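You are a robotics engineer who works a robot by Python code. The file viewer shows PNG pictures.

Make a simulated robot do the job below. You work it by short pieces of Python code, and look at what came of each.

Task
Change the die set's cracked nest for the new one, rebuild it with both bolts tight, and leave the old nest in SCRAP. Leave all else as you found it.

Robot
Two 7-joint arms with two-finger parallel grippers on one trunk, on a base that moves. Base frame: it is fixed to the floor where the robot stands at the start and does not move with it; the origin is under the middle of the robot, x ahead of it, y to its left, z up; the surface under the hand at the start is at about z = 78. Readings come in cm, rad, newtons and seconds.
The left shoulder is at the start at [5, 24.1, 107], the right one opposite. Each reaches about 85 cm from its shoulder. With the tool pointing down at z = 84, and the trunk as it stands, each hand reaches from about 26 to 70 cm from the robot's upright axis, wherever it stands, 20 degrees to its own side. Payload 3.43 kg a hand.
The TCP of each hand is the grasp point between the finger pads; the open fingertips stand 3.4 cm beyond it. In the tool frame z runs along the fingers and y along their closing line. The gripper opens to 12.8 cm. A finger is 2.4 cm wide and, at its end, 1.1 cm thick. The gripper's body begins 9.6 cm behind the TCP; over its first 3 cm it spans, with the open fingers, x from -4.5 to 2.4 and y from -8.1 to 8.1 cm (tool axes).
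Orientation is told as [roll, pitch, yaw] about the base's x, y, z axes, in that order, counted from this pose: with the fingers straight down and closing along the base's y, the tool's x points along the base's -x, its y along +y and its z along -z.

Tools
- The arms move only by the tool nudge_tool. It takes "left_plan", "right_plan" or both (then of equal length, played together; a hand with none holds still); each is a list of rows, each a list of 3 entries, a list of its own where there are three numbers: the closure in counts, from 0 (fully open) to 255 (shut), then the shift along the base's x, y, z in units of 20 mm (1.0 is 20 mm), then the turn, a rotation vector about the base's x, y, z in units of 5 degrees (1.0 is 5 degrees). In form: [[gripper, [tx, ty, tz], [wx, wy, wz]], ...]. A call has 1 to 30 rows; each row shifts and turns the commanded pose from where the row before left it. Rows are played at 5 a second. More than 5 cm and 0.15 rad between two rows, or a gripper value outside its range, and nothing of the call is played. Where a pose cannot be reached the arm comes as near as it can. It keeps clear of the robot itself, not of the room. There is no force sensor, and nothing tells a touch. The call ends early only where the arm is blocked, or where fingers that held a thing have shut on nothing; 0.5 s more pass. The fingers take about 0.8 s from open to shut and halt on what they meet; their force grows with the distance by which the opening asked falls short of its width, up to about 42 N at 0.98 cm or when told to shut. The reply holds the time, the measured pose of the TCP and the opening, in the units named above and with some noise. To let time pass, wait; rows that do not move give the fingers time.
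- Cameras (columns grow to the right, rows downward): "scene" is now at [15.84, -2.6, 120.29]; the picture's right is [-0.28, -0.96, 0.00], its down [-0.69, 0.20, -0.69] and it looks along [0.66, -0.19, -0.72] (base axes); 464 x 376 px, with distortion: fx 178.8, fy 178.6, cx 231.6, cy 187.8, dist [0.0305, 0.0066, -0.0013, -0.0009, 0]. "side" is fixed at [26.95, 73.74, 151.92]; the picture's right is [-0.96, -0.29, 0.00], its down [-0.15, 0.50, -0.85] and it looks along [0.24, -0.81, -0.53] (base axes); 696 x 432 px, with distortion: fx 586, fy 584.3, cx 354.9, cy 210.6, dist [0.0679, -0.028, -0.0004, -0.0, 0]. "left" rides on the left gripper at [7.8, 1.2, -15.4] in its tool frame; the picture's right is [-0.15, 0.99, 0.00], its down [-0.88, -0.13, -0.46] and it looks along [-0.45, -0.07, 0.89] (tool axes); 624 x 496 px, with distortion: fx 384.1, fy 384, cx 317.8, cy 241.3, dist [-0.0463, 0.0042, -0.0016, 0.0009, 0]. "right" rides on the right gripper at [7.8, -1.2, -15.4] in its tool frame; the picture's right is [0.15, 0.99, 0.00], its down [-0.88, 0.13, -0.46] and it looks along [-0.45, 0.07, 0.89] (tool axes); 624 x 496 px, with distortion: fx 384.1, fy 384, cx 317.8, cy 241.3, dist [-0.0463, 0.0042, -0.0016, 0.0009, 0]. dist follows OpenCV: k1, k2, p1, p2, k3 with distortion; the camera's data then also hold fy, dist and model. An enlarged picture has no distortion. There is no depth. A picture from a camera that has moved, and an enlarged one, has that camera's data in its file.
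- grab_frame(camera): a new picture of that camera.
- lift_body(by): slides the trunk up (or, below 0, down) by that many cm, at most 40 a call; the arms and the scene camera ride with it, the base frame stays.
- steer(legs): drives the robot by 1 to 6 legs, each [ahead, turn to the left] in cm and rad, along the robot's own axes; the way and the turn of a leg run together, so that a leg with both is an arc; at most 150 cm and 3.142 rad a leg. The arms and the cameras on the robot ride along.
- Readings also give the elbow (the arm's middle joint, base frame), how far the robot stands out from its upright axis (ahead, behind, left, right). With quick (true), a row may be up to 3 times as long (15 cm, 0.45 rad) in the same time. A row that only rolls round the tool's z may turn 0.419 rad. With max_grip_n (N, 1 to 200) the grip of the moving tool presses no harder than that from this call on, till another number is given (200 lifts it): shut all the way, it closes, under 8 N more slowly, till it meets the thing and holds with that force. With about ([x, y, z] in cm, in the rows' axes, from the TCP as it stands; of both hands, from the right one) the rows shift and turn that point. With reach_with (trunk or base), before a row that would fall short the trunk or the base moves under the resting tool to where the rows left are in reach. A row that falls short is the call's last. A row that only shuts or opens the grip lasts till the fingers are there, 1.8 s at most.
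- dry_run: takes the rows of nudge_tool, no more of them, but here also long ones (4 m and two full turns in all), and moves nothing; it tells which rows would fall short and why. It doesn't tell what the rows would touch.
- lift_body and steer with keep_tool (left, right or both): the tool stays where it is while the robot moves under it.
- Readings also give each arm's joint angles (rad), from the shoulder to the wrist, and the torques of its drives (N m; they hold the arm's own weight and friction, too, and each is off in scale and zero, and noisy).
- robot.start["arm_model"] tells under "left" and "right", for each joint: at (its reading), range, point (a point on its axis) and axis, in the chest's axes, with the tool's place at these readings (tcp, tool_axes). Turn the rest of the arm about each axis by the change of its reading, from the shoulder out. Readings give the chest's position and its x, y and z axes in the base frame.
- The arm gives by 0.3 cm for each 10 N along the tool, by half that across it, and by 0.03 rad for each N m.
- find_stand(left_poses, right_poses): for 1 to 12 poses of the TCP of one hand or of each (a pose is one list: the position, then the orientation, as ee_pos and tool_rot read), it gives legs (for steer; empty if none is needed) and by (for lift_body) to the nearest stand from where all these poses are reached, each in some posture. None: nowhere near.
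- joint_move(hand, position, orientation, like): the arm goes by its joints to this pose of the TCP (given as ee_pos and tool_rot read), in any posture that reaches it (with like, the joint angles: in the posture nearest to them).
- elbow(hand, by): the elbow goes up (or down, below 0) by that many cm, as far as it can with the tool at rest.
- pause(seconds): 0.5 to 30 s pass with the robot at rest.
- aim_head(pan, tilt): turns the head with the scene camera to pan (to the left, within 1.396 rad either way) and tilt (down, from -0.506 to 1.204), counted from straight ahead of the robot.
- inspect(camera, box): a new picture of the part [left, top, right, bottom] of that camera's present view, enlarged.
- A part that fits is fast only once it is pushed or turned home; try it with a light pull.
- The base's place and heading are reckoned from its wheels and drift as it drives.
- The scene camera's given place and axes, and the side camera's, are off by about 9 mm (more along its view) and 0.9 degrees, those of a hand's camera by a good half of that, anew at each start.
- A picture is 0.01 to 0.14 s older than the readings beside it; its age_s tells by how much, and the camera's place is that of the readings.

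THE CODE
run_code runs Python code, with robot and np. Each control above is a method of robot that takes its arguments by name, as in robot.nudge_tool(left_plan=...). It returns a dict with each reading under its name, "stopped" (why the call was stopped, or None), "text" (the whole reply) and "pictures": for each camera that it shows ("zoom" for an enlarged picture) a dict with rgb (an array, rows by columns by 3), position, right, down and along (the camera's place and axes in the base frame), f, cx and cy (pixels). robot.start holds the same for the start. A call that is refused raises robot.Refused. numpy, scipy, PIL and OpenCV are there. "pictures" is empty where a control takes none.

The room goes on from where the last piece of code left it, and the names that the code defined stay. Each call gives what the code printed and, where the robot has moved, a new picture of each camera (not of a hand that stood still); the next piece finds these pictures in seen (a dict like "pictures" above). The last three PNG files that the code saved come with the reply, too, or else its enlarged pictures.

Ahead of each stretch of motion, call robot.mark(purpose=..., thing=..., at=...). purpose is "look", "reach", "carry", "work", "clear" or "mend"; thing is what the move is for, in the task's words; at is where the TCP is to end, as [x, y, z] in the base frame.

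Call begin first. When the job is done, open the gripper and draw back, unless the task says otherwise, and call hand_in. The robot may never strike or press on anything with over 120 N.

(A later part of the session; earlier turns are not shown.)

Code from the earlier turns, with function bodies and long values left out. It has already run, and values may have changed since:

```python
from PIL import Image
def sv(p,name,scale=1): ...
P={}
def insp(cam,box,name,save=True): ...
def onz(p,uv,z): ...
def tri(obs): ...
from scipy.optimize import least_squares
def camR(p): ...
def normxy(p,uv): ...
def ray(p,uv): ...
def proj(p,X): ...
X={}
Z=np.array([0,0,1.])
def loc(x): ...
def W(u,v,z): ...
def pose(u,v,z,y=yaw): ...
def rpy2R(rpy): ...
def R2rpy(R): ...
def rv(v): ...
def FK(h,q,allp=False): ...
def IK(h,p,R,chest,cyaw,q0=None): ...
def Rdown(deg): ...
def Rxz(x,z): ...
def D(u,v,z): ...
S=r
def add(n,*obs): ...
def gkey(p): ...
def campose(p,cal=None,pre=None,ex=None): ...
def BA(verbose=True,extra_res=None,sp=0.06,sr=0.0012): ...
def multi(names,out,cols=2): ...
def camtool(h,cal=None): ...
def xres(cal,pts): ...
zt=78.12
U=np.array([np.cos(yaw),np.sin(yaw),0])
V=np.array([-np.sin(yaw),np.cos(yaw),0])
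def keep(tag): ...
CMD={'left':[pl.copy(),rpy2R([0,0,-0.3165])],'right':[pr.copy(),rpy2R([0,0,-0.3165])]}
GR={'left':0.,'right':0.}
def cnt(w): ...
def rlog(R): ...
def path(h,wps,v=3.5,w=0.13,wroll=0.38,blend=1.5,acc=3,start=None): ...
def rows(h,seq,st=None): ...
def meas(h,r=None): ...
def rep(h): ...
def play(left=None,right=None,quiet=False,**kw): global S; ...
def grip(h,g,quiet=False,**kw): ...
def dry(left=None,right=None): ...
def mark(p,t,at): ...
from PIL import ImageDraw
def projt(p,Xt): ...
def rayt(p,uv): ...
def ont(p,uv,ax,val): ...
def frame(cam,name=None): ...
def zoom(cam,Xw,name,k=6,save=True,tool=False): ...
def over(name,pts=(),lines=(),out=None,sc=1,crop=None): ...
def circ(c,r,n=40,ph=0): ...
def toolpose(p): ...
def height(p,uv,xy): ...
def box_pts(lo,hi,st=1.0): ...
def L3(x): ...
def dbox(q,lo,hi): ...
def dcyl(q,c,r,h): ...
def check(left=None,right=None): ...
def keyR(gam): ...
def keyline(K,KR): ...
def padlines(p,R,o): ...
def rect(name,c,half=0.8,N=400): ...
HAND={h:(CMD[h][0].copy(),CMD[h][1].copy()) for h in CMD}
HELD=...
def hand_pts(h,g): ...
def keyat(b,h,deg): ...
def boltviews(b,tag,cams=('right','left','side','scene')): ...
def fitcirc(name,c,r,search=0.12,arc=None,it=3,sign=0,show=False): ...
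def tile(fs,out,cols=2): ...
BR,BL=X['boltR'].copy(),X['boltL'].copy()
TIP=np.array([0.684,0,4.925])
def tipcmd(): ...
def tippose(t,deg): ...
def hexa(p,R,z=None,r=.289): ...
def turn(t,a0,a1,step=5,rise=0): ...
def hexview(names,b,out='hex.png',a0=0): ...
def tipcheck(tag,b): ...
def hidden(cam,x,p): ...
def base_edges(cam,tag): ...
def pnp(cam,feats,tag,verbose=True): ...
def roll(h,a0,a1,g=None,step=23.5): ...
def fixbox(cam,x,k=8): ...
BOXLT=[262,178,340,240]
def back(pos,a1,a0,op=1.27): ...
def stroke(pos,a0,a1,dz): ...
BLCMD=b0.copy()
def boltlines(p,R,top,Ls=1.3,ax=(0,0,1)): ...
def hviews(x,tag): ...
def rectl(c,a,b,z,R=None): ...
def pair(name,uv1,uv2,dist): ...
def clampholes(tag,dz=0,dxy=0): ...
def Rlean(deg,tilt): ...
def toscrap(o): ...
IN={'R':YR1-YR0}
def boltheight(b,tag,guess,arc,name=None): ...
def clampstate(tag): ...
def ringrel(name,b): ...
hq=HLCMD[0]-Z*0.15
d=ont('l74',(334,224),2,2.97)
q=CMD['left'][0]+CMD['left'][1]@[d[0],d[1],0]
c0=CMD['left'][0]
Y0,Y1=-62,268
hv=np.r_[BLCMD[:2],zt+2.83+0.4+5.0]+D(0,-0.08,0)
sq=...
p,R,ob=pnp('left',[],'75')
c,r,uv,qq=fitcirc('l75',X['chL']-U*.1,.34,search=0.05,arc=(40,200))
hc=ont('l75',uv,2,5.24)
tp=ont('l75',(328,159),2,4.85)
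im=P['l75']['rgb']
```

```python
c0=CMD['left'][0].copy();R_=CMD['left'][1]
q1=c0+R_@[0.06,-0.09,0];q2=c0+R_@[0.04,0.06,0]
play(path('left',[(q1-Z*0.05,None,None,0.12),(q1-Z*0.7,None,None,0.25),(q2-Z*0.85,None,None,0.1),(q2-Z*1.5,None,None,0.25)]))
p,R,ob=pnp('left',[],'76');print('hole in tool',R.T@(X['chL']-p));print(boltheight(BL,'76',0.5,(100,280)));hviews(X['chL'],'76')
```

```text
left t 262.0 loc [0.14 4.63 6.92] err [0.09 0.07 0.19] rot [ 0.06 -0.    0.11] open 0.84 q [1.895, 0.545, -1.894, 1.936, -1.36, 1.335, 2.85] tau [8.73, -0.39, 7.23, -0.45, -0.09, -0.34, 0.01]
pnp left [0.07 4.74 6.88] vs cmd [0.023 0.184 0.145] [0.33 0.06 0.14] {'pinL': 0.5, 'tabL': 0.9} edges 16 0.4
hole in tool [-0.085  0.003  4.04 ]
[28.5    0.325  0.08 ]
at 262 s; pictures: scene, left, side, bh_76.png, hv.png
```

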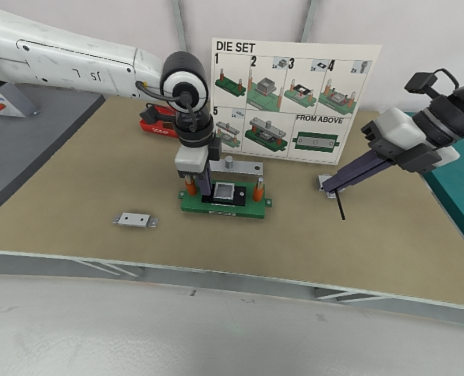

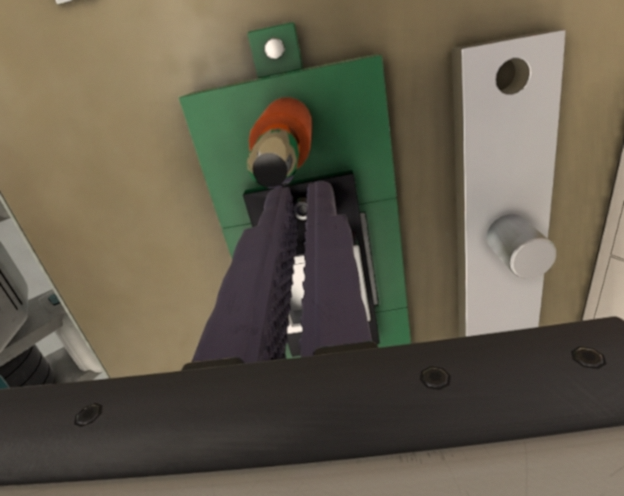

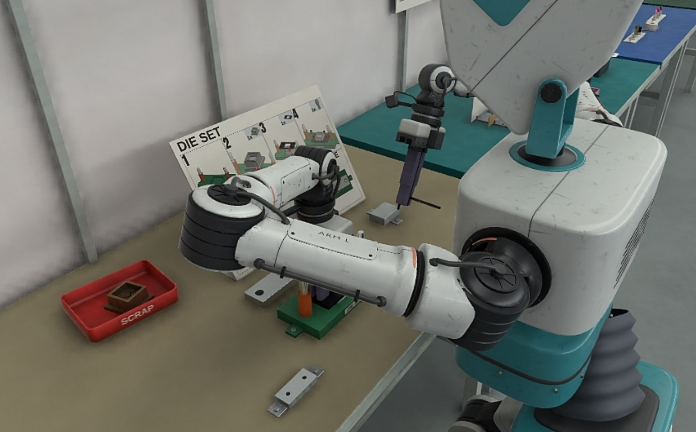

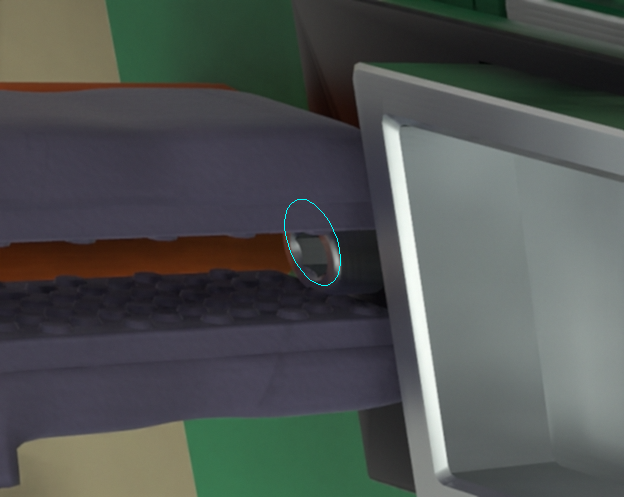

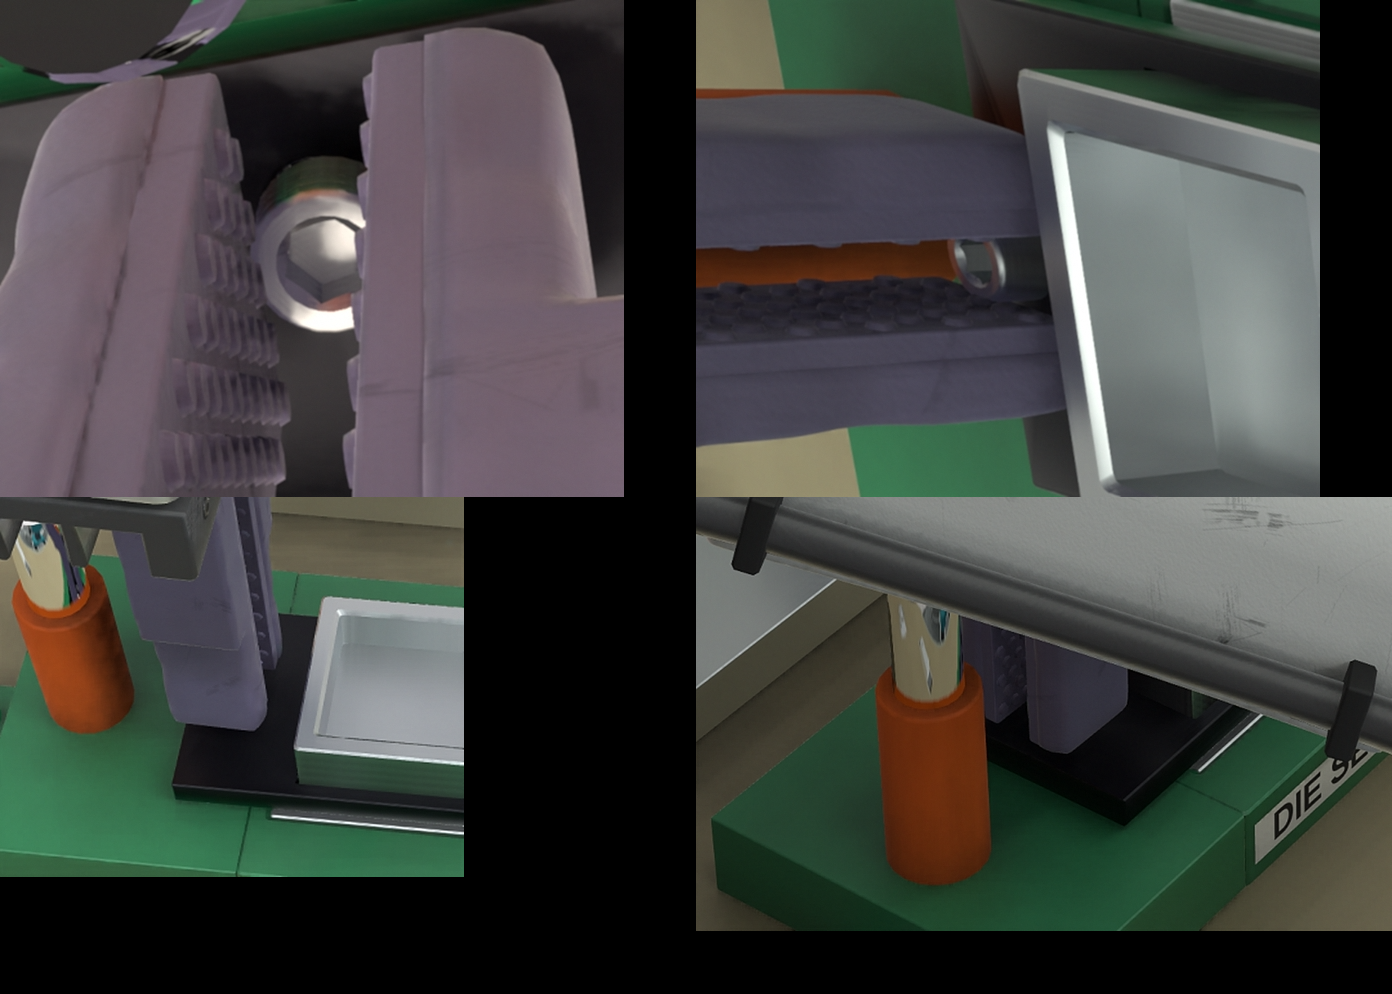

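```python
def patch(name,x,half=0.7,N=300,gam=0.55):
    r_=rect(name,x,half,N);im=Image.fromarray((255*(r_/255.)**gam).astype(np.uint8));d=ImageDraw.Draw(im);m=N/2-.5
    d.line([m-12,m,m+12,m],fill=(255,0,0));d.line([m,m-12,m,m+12],fill=(255,0,0));return np.array(im)
zoom('left',X['clFL'],'c76a',8,False);xBL=X['clFL']+X['clBR']-X['clFR'];zoom('left',xBL,'c76b',8,False)
Image.fromarray(np.vstack([np.hstack([patch(n,X['clFL']) for n in('side22','d75','d76')]),np.hstack([patch('R9c',X['clFL']),patch('c76a',X['clFL']),patch('c76b',xBL)]),np.hstack([patch('R9c',xBL),patch('s75',X['clFL']),patch('scene23',X['clFL'])])])).save('a.png')
```

```text
at 262 s; pictures: a.png
```

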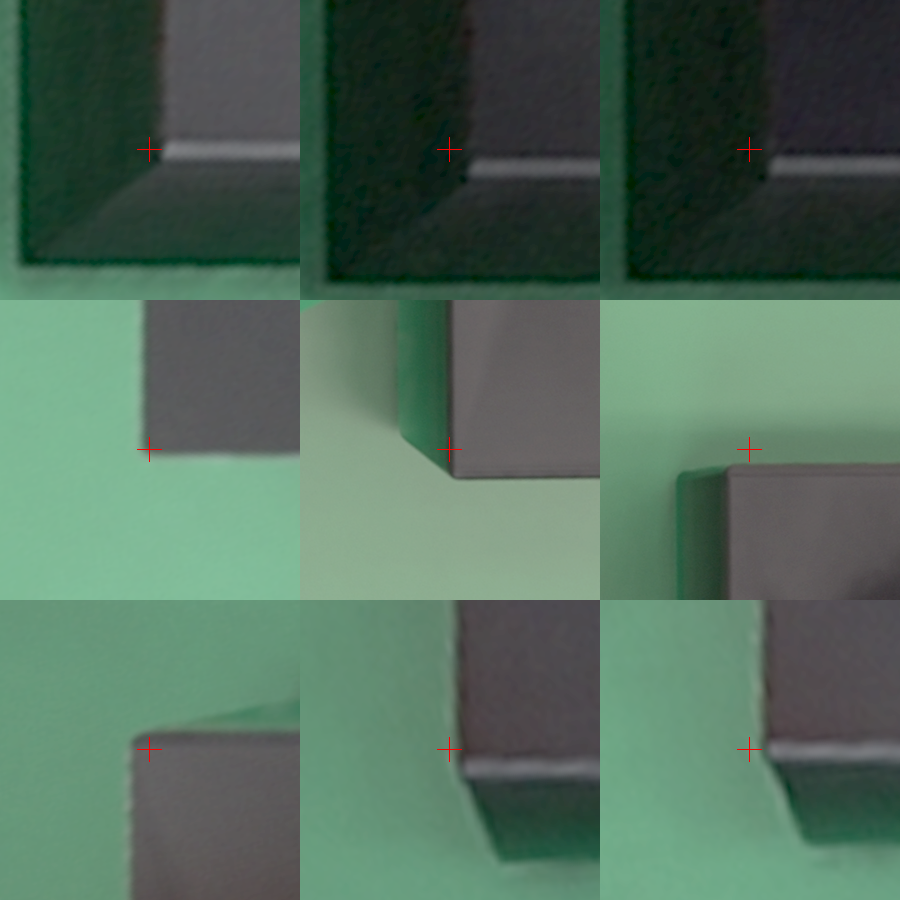

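```python
mark('work','left bolt',CMD['left'][0])
play(roll('left',Y1,Y0));IN['L']=Y1-Y0
p,R,ob=pnp('left',[],'77');print('hole in tool',R.T@(X['chL']-p))
c0=CMD['left'][0].copy()
play([(c0+Z*.22,Rdown(Y0),255),(c0+Z*.42,Rdown(Y0),255)])
p,R,ob=pnp('left',[],'78');print('hole in tool',R.T@(X['chL']-p));print(boltheight(BL,'78',0.35,(0,300)));hviews(X['chL'],'78')
```

```text
left t 265.6 loc [0.03 4.75 6.85] err [-0.02  0.19  0.12] rot [-0.1  -0.05  0.36] open 0.77 q [1.691, 0.581, -1.656, 1.936, -1.482, 1.517, -2.876] tau [8.59, -0.9, 7.66, 0.09, -0.14, -0.16, -0.04]
pnp left [-0.    4.75  6.8 ] vs cmd [-0.049  0.194  0.071] [0.18 0.14 0.36] {'pinL': 0.4, 'tabL': 0.5} edges 16 0.9
hole in tool [-0.111  0.028  3.965]
left t 266.2 loc [0.03 4.75 6.85] err [-0.02  0.19 -0.3 ] rot [-0.13  0.12  0.07] open 0.77 q [1.691, 0.581, -1.655, 1.937, -1.48, 1.517, -2.878] tau [12.39, 0.3, 12.22, -0.04, 0.19, 0.3, -0.03]
pnp left [0.03 4.75 6.8 ] vs cmd [-0.021  0.191 -0.353] [0.18 0.13 0.07] {'pinL': 0.4, 'tabL': 0.7} edges 16 0.6
hole in tool [-0.095  0.005  3.962]
[14.417  0.29  -0.08 ]
at 266 s; pictures: scene, left, side, bh_78.png, hv.png
```

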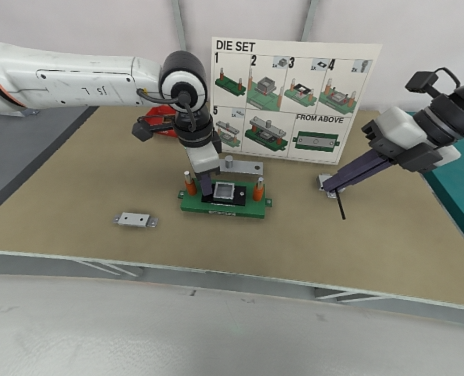

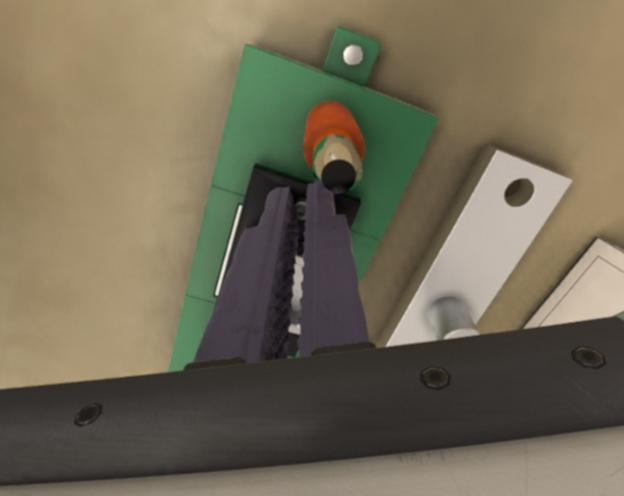

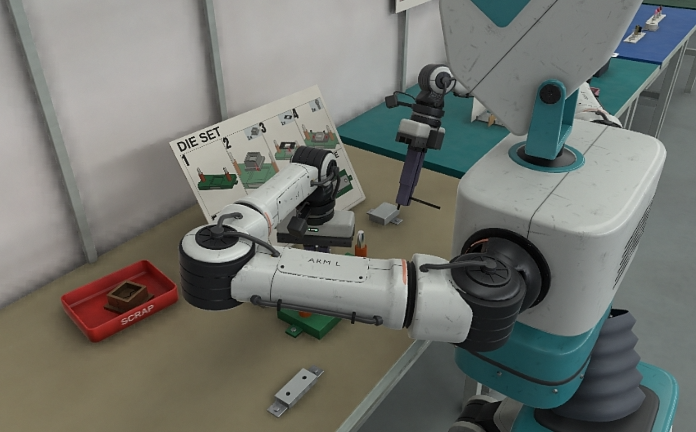

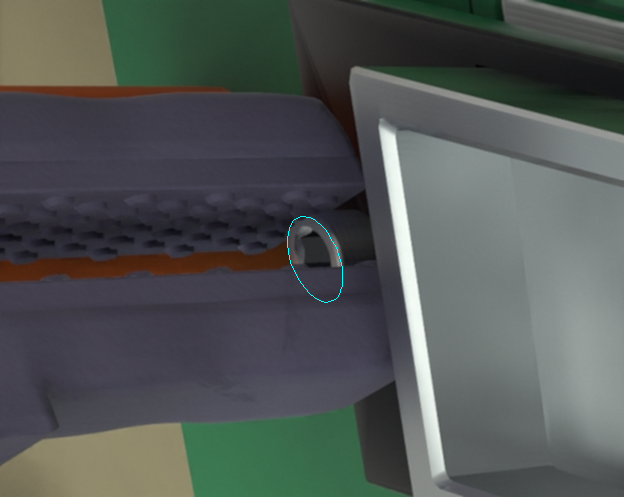

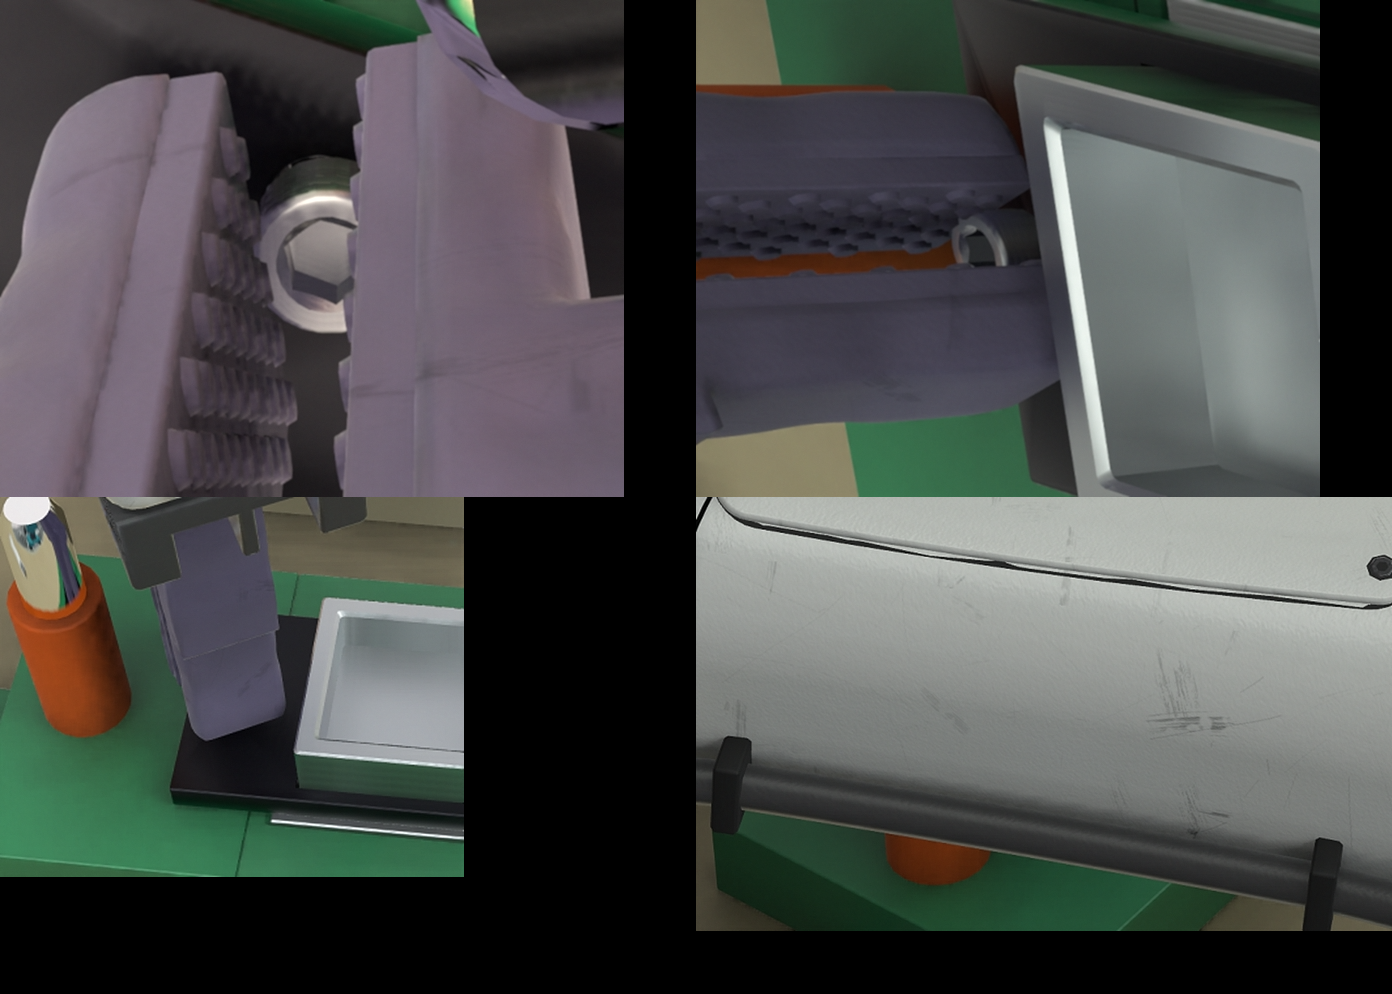

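```python
b0=np.r_[c0[:2],zt+6.78]+D(0.02,-0.02,0)
for k in range(3):
    back(b0,Y0,Y1)
    insp('left',BOXLT,f'l8{k}',False)
    stroke(b0,Y1,Y0,-0.08);IN['L']+=Y1-Y0
    b0=b0-Z*0.092
    insp('left',BOXLT,f'l8{k}e',False)
    h=boltheight(BL,f'8{k}',0.22-0.09*k,(-70,100));print('height',h)
multi(['l80','l80e','l82','l82e'],'a.png')
print('reference (0.025 true)',boltheight(BL,'ref',0.0,(-70,100),'right23'))
```

```text
left t 270.7 loc [0.25 4.66 6.83] err [0.18 0.13 0.05] rot [-0.23 -0.05  0.51] open 1.25 q [1.892, 0.545, -1.897, 1.937, -1.365, 1.328, 2.859] tau [10.32, -0.32, 9.12, -0.9, 0.09, 0.09, -0.05]
left t 275.0 loc [0.14 4.72 6.7 ] err [ 0.07  0.19 -0.  ] rot [-0.31  0.22 -0.21] open 0.87 q [1.689, 0.581, -1.66, 1.934, -1.482, 1.511, -2.889] tau [10.3, 0.07, 9.71, -0.97, -0.46, 0.02, -0.04]
height [26.007  0.215 -0.04 ]
left t 278.9 loc [0.23 4.66 6.65] err [ 0.16  0.12 -0.04] rot [-0.23 -0.16  0.05] open 1.27 q [1.89, 0.546, -1.894, 1.937, -1.368, 1.328, 2.852] tau [9.61, -0.82, 8.54, -0.81, -0.03, -0.04, 0.0]
left t 283.3 loc [0.13 4.71 6.58] err [ 0.06  0.17 -0.03] rot [-0.1  -0.05 -0.04] open 0.74 q [1.695, 0.579, -1.667, 1.937, -1.485, 1.504, -2.88] tau [10.88, 0.32, 9.01, -0.52, -0.42, -0.14, -0.03]
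height [26.711  0.11  -0.08 ]
left t 287.6 loc [0.13 4.8  6.59] err [ 0.06  0.27 -0.01] rot [-0.24 -0.45  0.11] open 1.26 q [1.885, 0.548, -1.888, 1.943, -1.375, 1.333, 2.861] tau [9.97, -0.75, 8.55, -0.61, -0.03, -0.07, -0.01]
left t 292.2 loc [0.16 4.6  6.53] err [0.09 0.07 0.01] rot [-0.21  0.28  0.02] open 0.87 q [1.679, 0.581, -1.653, 1.934, -1.491, 1.517, -2.885] tau [11.82, 0.51, 10.7, -0.68, -0.59, -0.05, -0.06]
height [25.167  0.03  -0.03 ]
reference (0.025 true) [55.918 -0.01   0.01 ]
at 292 s; pictures: scene, left, side, bh_82.png, a.png, bh_ref.png
```

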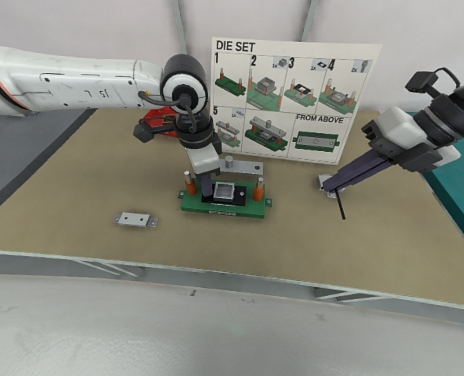

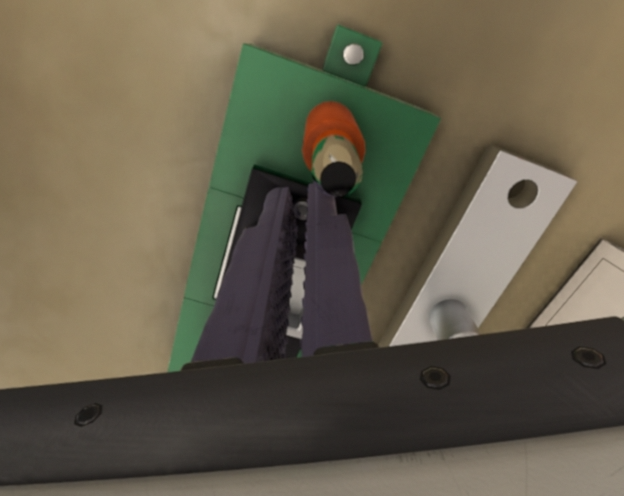

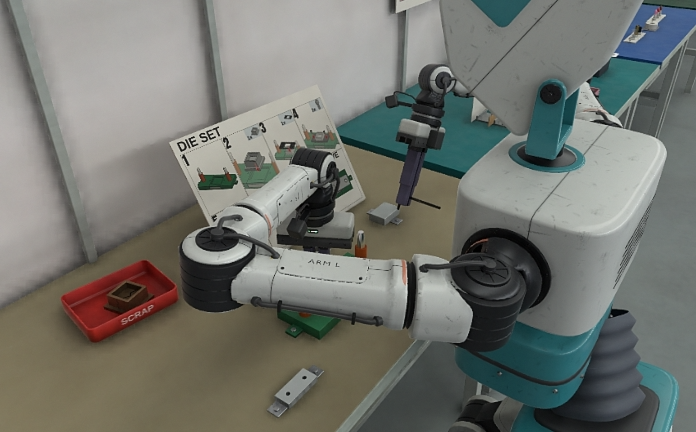

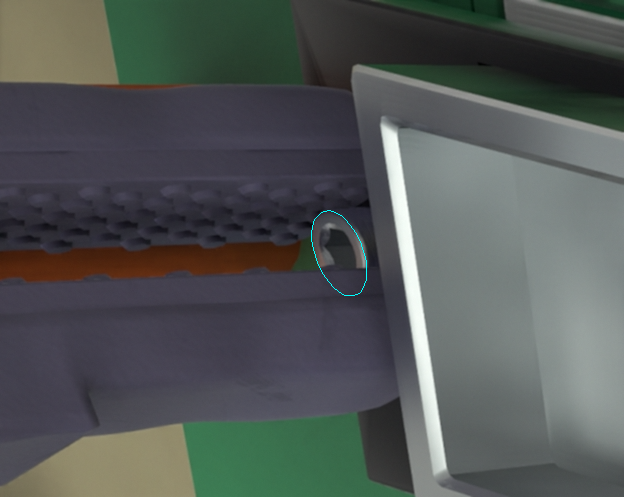

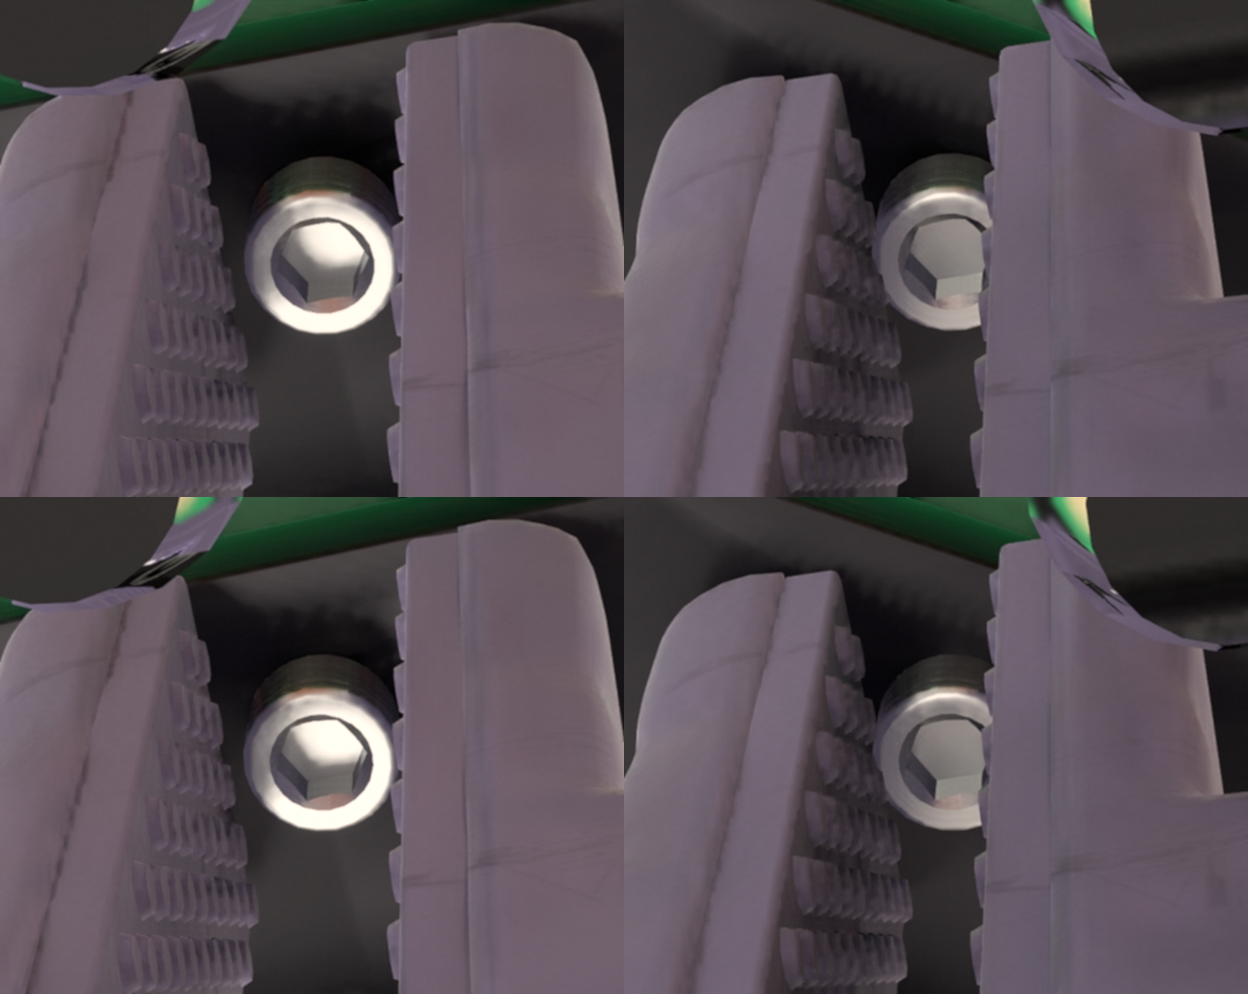

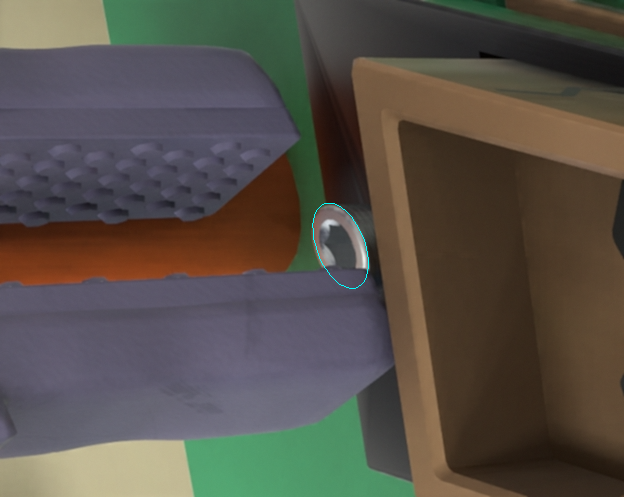

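```python
back(b0,Y0,Y1)
insp('left',BOXLT,'l83',False)
stroke(b0,Y1,80,-0.06);IN['L']+=Y1-80
insp('left',BOXLT,'l83e',False)
mark('clear','left bolt',CMD['left'][0]);grip('left',cnt(1.3));HELD.pop('left')
p,R,ob=pnp('left',[('boltL',.48,1),('boltR',.48,1)],'84');zoom('left',BL,'l84',8,False);zoom('left',BR,'l84r',8,False);hexview(['l84'],BL,'hexL.png');hexview(['l73o','l84r'],BR,'hexR.png');multi(['l83','l83e'],'a.png')
```

```text
left t 296.2 loc [0.21 4.57 6.58] err [0.15 0.03 0.08] rot [-0.24 -0.28 -0.06] open 1.26 q [1.881, 0.548, -1.888, 1.941, -1.377, 1.332, 2.859] tau [10.12, -0.76, 8.76, -0.96, 0.07, 0.07, -0.05]
left t 299.3 loc [0.11 4.64 6.52] err [0.04 0.1  0.08] rot [0.21 0.2  0.23] open 0.74 q [1.747, 0.567, -1.731, 1.93, -1.454, 1.463, -0.403] tau [9.46, 0.11, 8.58, -0.93, -0.38, -0.06, -0.12]
left t 300.0 loc [0.15 4.76 6.32] err [ 0.08  0.22 -0.12] rot [0.15 0.21 0.23] open 1.27 q [1.745, 0.565, -1.733, 1.927, -1.456, 1.461, -0.407] tau [10.03, -0.73, 9.16, -0.22, 0.01, -0.04, 0.01]
pnp left [0.17 4.65 6.46] vs cmd [0.101 0.114 0.018] [0.2  0.14 0.1 ] {'boltL': 4.7, 'boltR': 0.5, 'hscrewR': 0.7} edges 16 1.6
at 300 s; pictures: scene, left, side, hexL.png, hexR.png, a.png
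```

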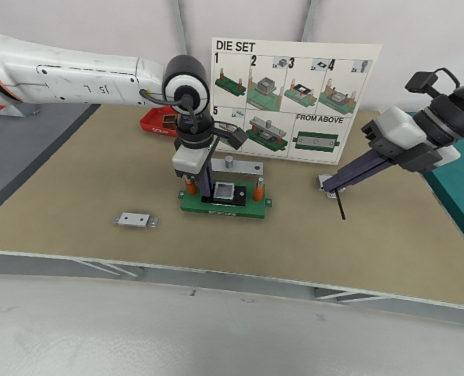

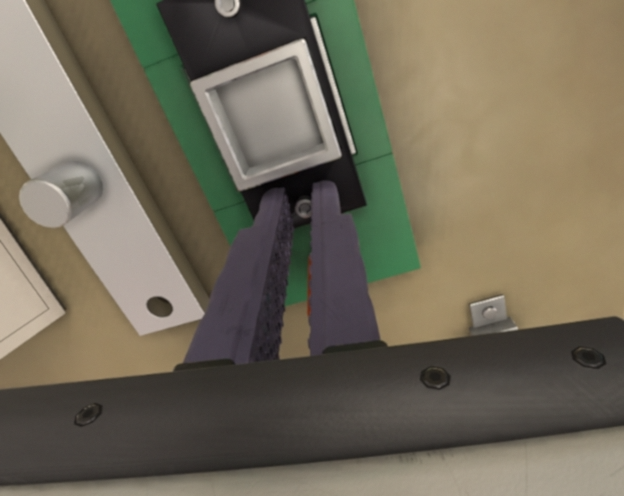

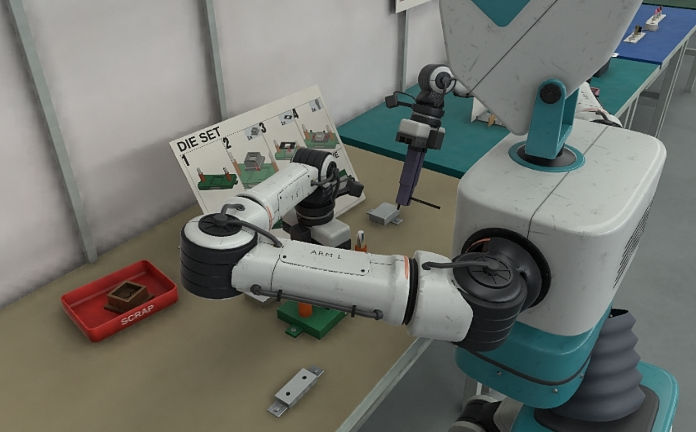

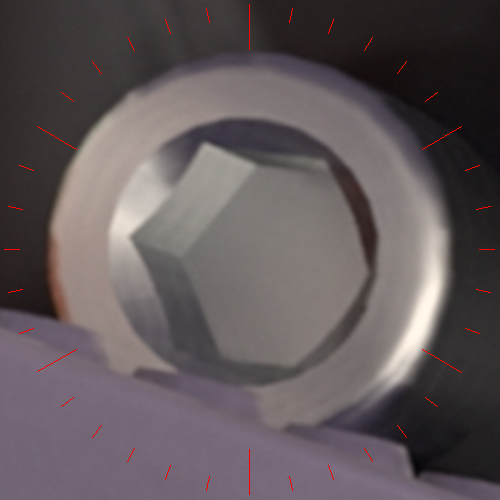

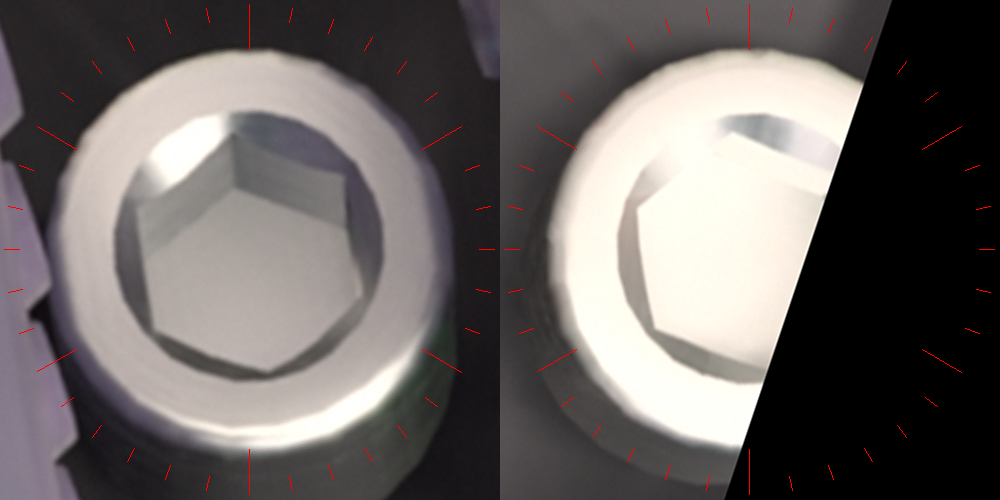

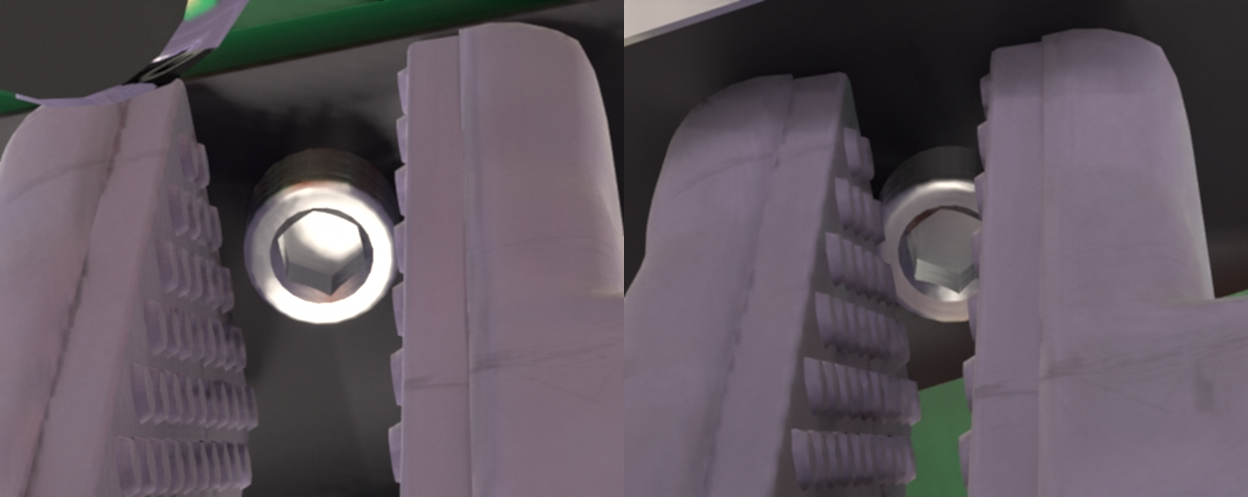

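```python
c0=CMD['left'][0]
RLW=rv(0.55*rlog(HAND['left'][1]@Rdown(110).T))@Rdown(110)
lp=path('left',[(c0+Z*2.6,None,None,1.2),(W(-5,6,11),Rdown(88),None,2.5),(W(-5.5,14,13),rv(.5*rlog(RLW@Rdown(88).T))@Rdown(88),cnt(1.8)),(W(-2,21,13),RLW,cnt(1.8))])
t=BL+Z*0.45-D(-0.1,0.03,0);AL=-98
rp=[(CMD['right'][0],CMD['right'][1],255)]*7+path('right',[(W(-5,-10,12.5),Rdown(-160),255),(W(-3.5,1,12),Rdown(-120),255),tippose(t+Z*2.0,AL)+(255,2.0),tippose(t,AL)+(255,0.7)],w=0.145)
check(lp[1:],rp[1:]);dry(lp,rp)
zoom('right',[TIP[0]+.289,0,TIP[2]],'t1',8,False,tool=True);over('t1',[],[projt('t1',hexa(np.zeros(3),np.eye(3)))])
```

```text
clear 23 {'lf-base': (2.45, 0), 'lf-pins': (1.36, 2), 'lf-nest': (0.57, 0), 'hands': (4.39, 21), 'rf-pins': (2.31, 22), 'rf-nest': (1.0, 22), 'rf-base': (1.66, 22)}
24 rows: every row is in reach
at 300 s; pictures: scene, side, t1.png
```

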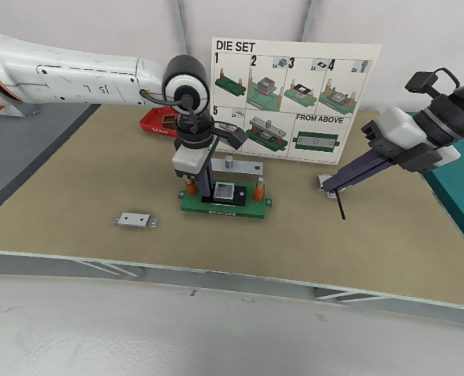

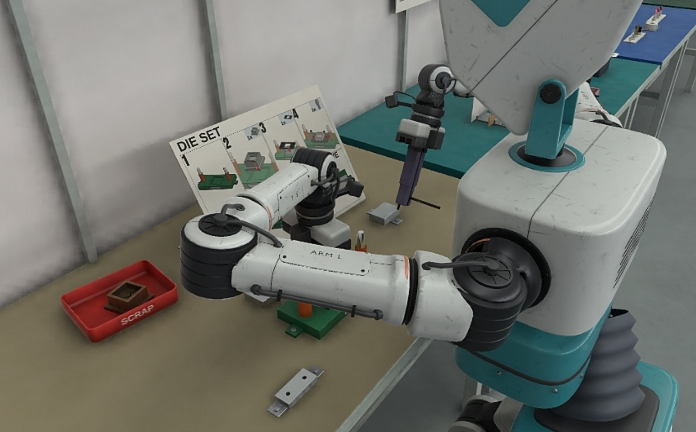

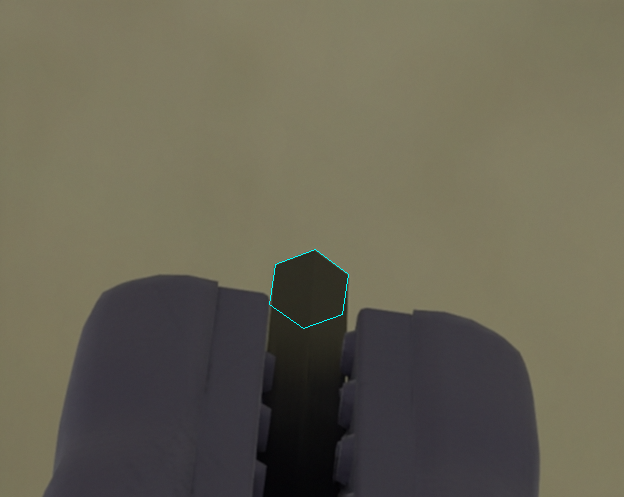

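```python
mark('carry','hex key to left bolt',rp[-1][0]);play(lp,rp)
p,R,ob=pnp('right',[('boltL',.48,1)],'85');print('bolt-tip',R.T@(BL-p)-TIP)
zb_=(R.T@(BL-p))[2];print('direct',ont(*ob['boltL'],2,zb_)-TIP)
pnp('left',[],'85')
boltviews(BL,'85');tipcheck('85',BL);over('left85',[],[proj('left85',hexa(p,R)),proj('left85',circ(BL,.48))],crop=(220,150,410,340),sc=3.3,out='d')
```

```text
left t 305.1 loc [-1.98 21.07 12.95] err [ 0.02  0.07 -0.05] rot [-0.14  0.27  0.1 ] open 1.62 q [1.714, 1.25, -1.635, 1.773, -0.908, 1.539, -0.251] tau [7.57, -1.01, 9.45, -0.11, 0.46, -0.1, -0.03]
right t 305.1 loc [-0.16  3.86  8.55] err [-0.23 -0.11 -0.26] rot [0.24 0.08 0.15] open 0.43 q [1.677, -0.068, -1.581, 1.415, -1.459, 1.564, 0.056] tau [13.65, 0.96, 7.68, -0.22, -0.04, -0.05, 0.02]
pnp right [-0.14  3.89  8.64] vs cmd [-0.21  -0.08  -0.168] [0.55 0.21 0.26] {'boltL': 1.2, 'pinL': 0.5, 'tabL': 7.1} edges 16 0.4
bolt-tip [0.077 0.123 0.288]
direct [0.078 0.112 0.288]
pnp left [-1.93 21.18 13.06] vs cmd [0.075 0.182 0.059] [-0.26  0.23 -0.11] {'tabL': 3.2, 'holeR': 1.2} edges 23 1.5
at 305 s; pictures: scene, right, left, side, bv.png, c.png, d.png
```

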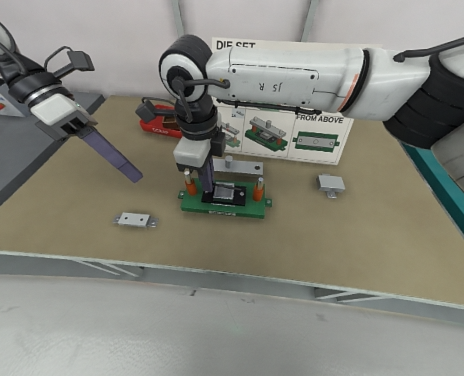

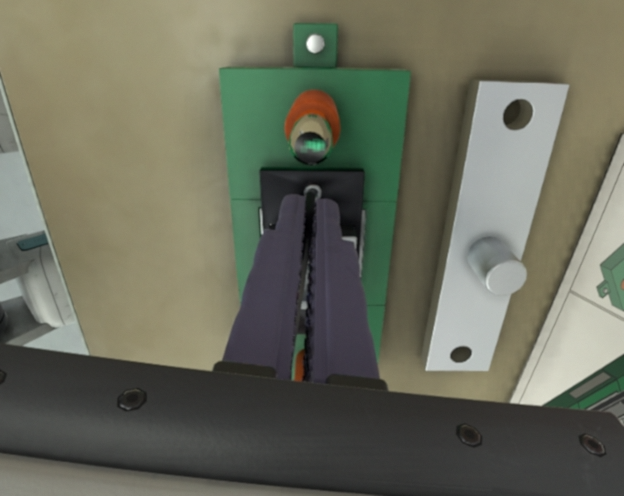

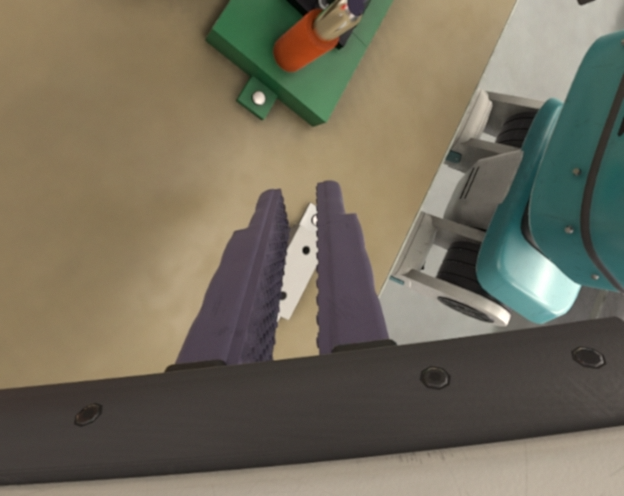

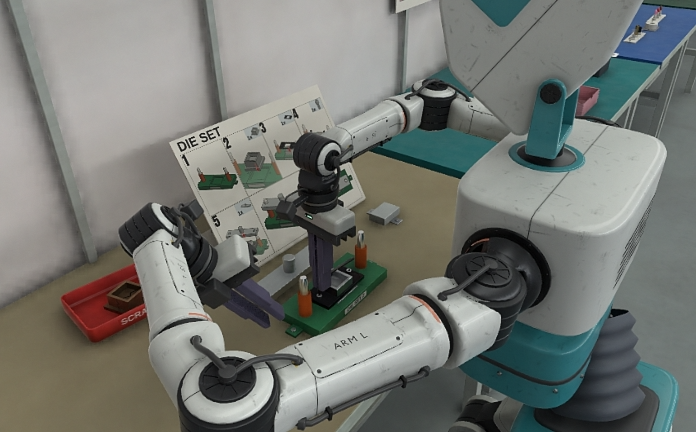

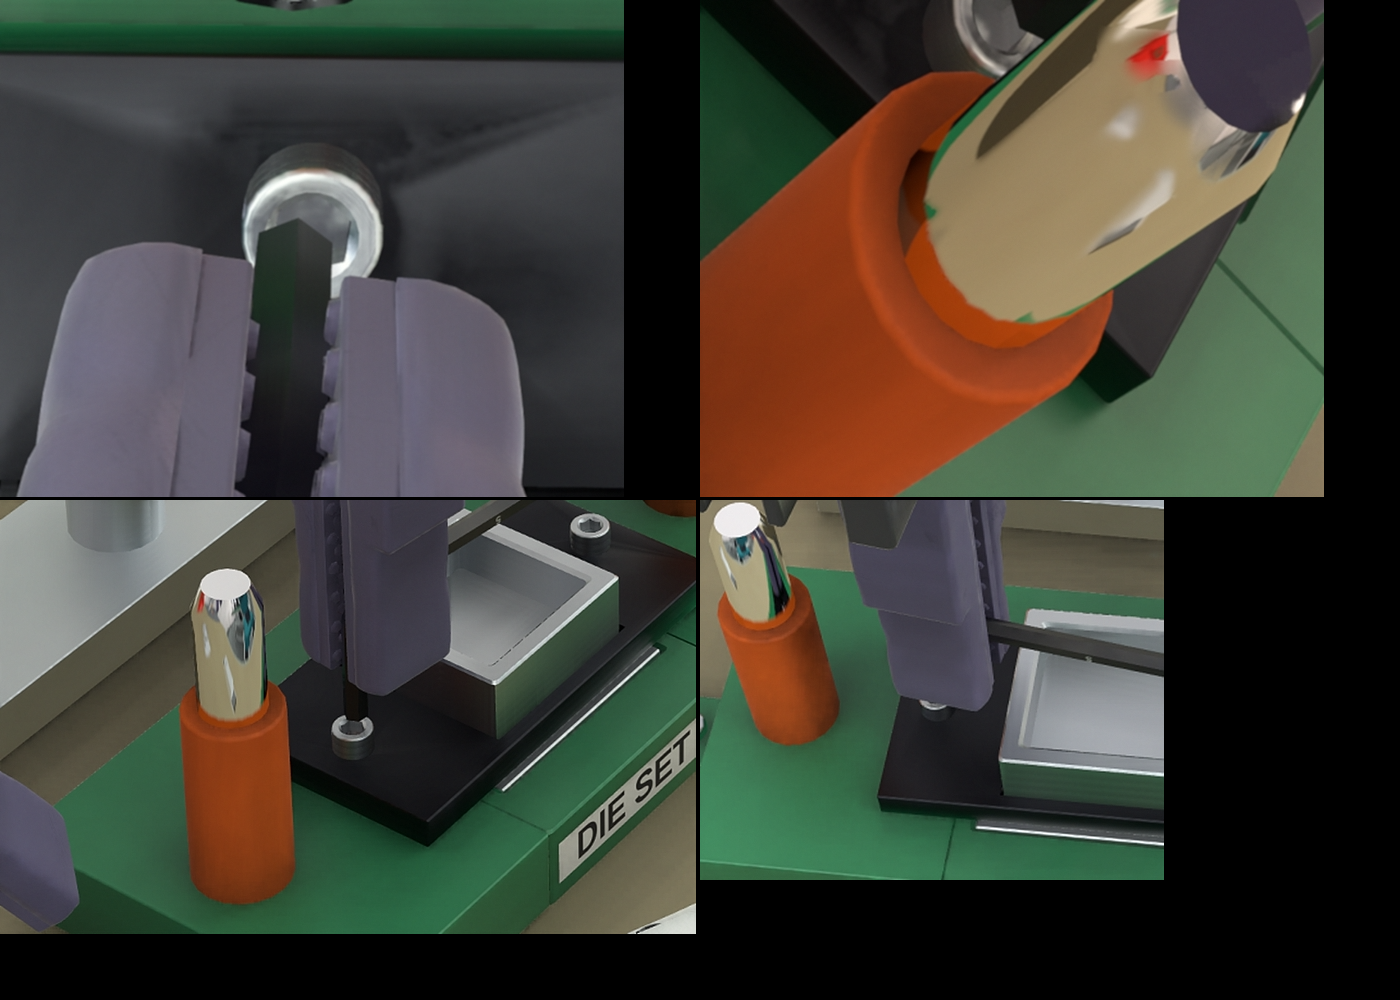

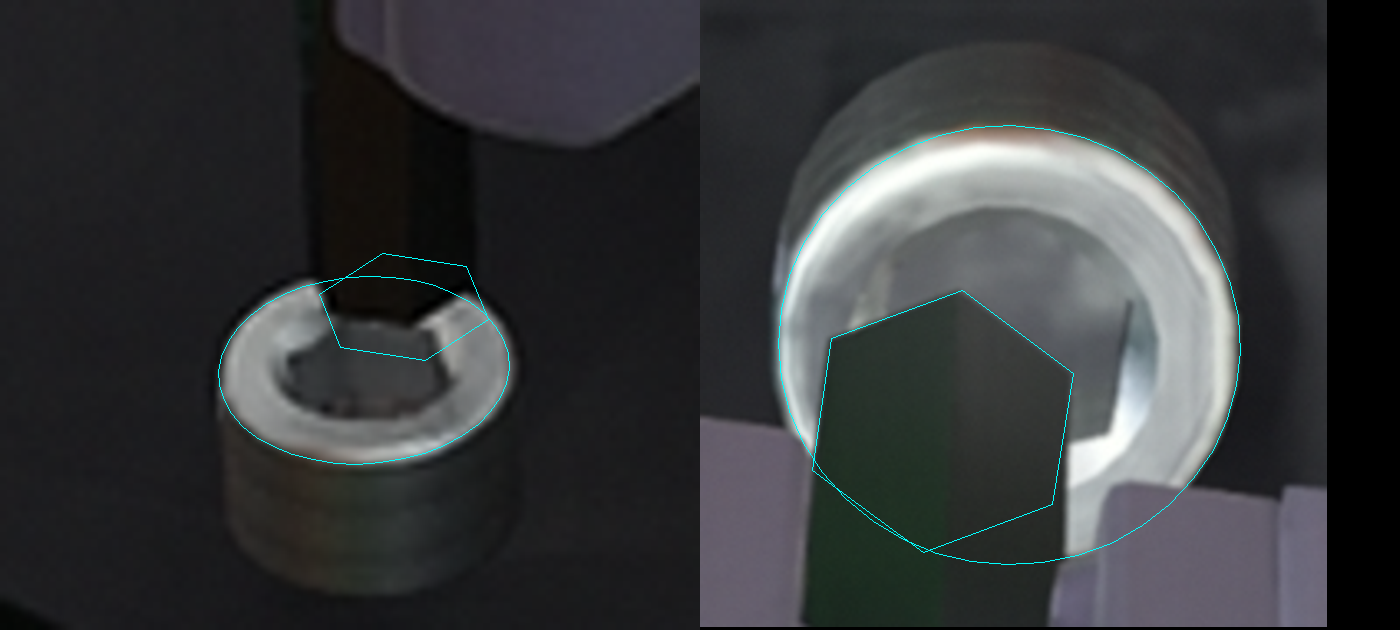

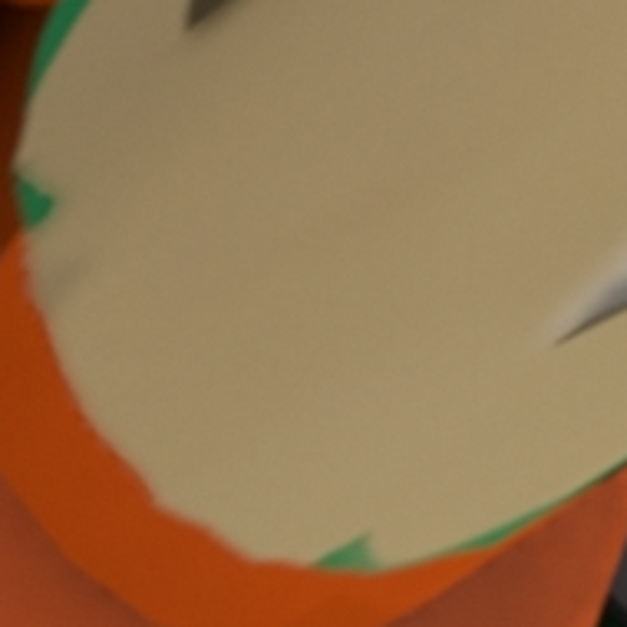

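```python
def refine(tag,b,key,duv):
    """duv: seen minus drawn place of the key's tip in the side picture, relative to the bolt"""
    n,uv=ob[key];tipw=p+R@TIP;target=proj('side'+tag,tipw)+np.array(duv)
    f=lambda z:proj('side'+tag,b-R@(ont(n,uv,2,z[0])-TIP))-target
    so=least_squares(f,[TIP[2]+.3]);d=ont(n,uv,2,so.x[0])-TIP;print('refined',d,so.fun);return d
d=refine('85',BL,'boltL',(-10/7,-31/7))
t=tipcmd()+CMD['right'][1]@[d[0],d[1],0]
mark('work','left bolt',tippose(t-Z*.9,-150)[0])
play(right=path('right',[tippose(t-Z*0.1,AL)+(255,0.12),tippose(t-Z*(d[2]+.48),AL)+(255,0.2)]))
p,R,ob=pnp('right',[('boltL',.48,1)],'86');print('bolt-tip',R.T@(BL-p)-TIP)
boltviews(BL,'86',('right','side'));tipcheck('86',BL)
```

```text
refined [0.023 0.117 0.44 ] [-0.617  0.272]
right t 306.9 loc [0.03 4.1  7.82] err [-0.17  0.12 -0.07] rot [-0.03  0.18  0.09] open 0.43 q [1.667, -0.075, -1.595, 1.407, -1.47, 1.559, 0.054] tau [13.27, 0.49, 6.36, -0.54, -0.03, -0.07, 0.02]
pnp right [-0.01  3.89  7.86] vs cmd [-0.2   -0.082 -0.031] [0.45 0.16 0.29] {'boltL': 0.9, 'pinL': 0.4, 'tabL': 8.1} edges 16 0.6
bolt-tip [ 0.069 -0.013 -0.495]
at 307 s; pictures: scene, right, side, bv.png, c.png
```

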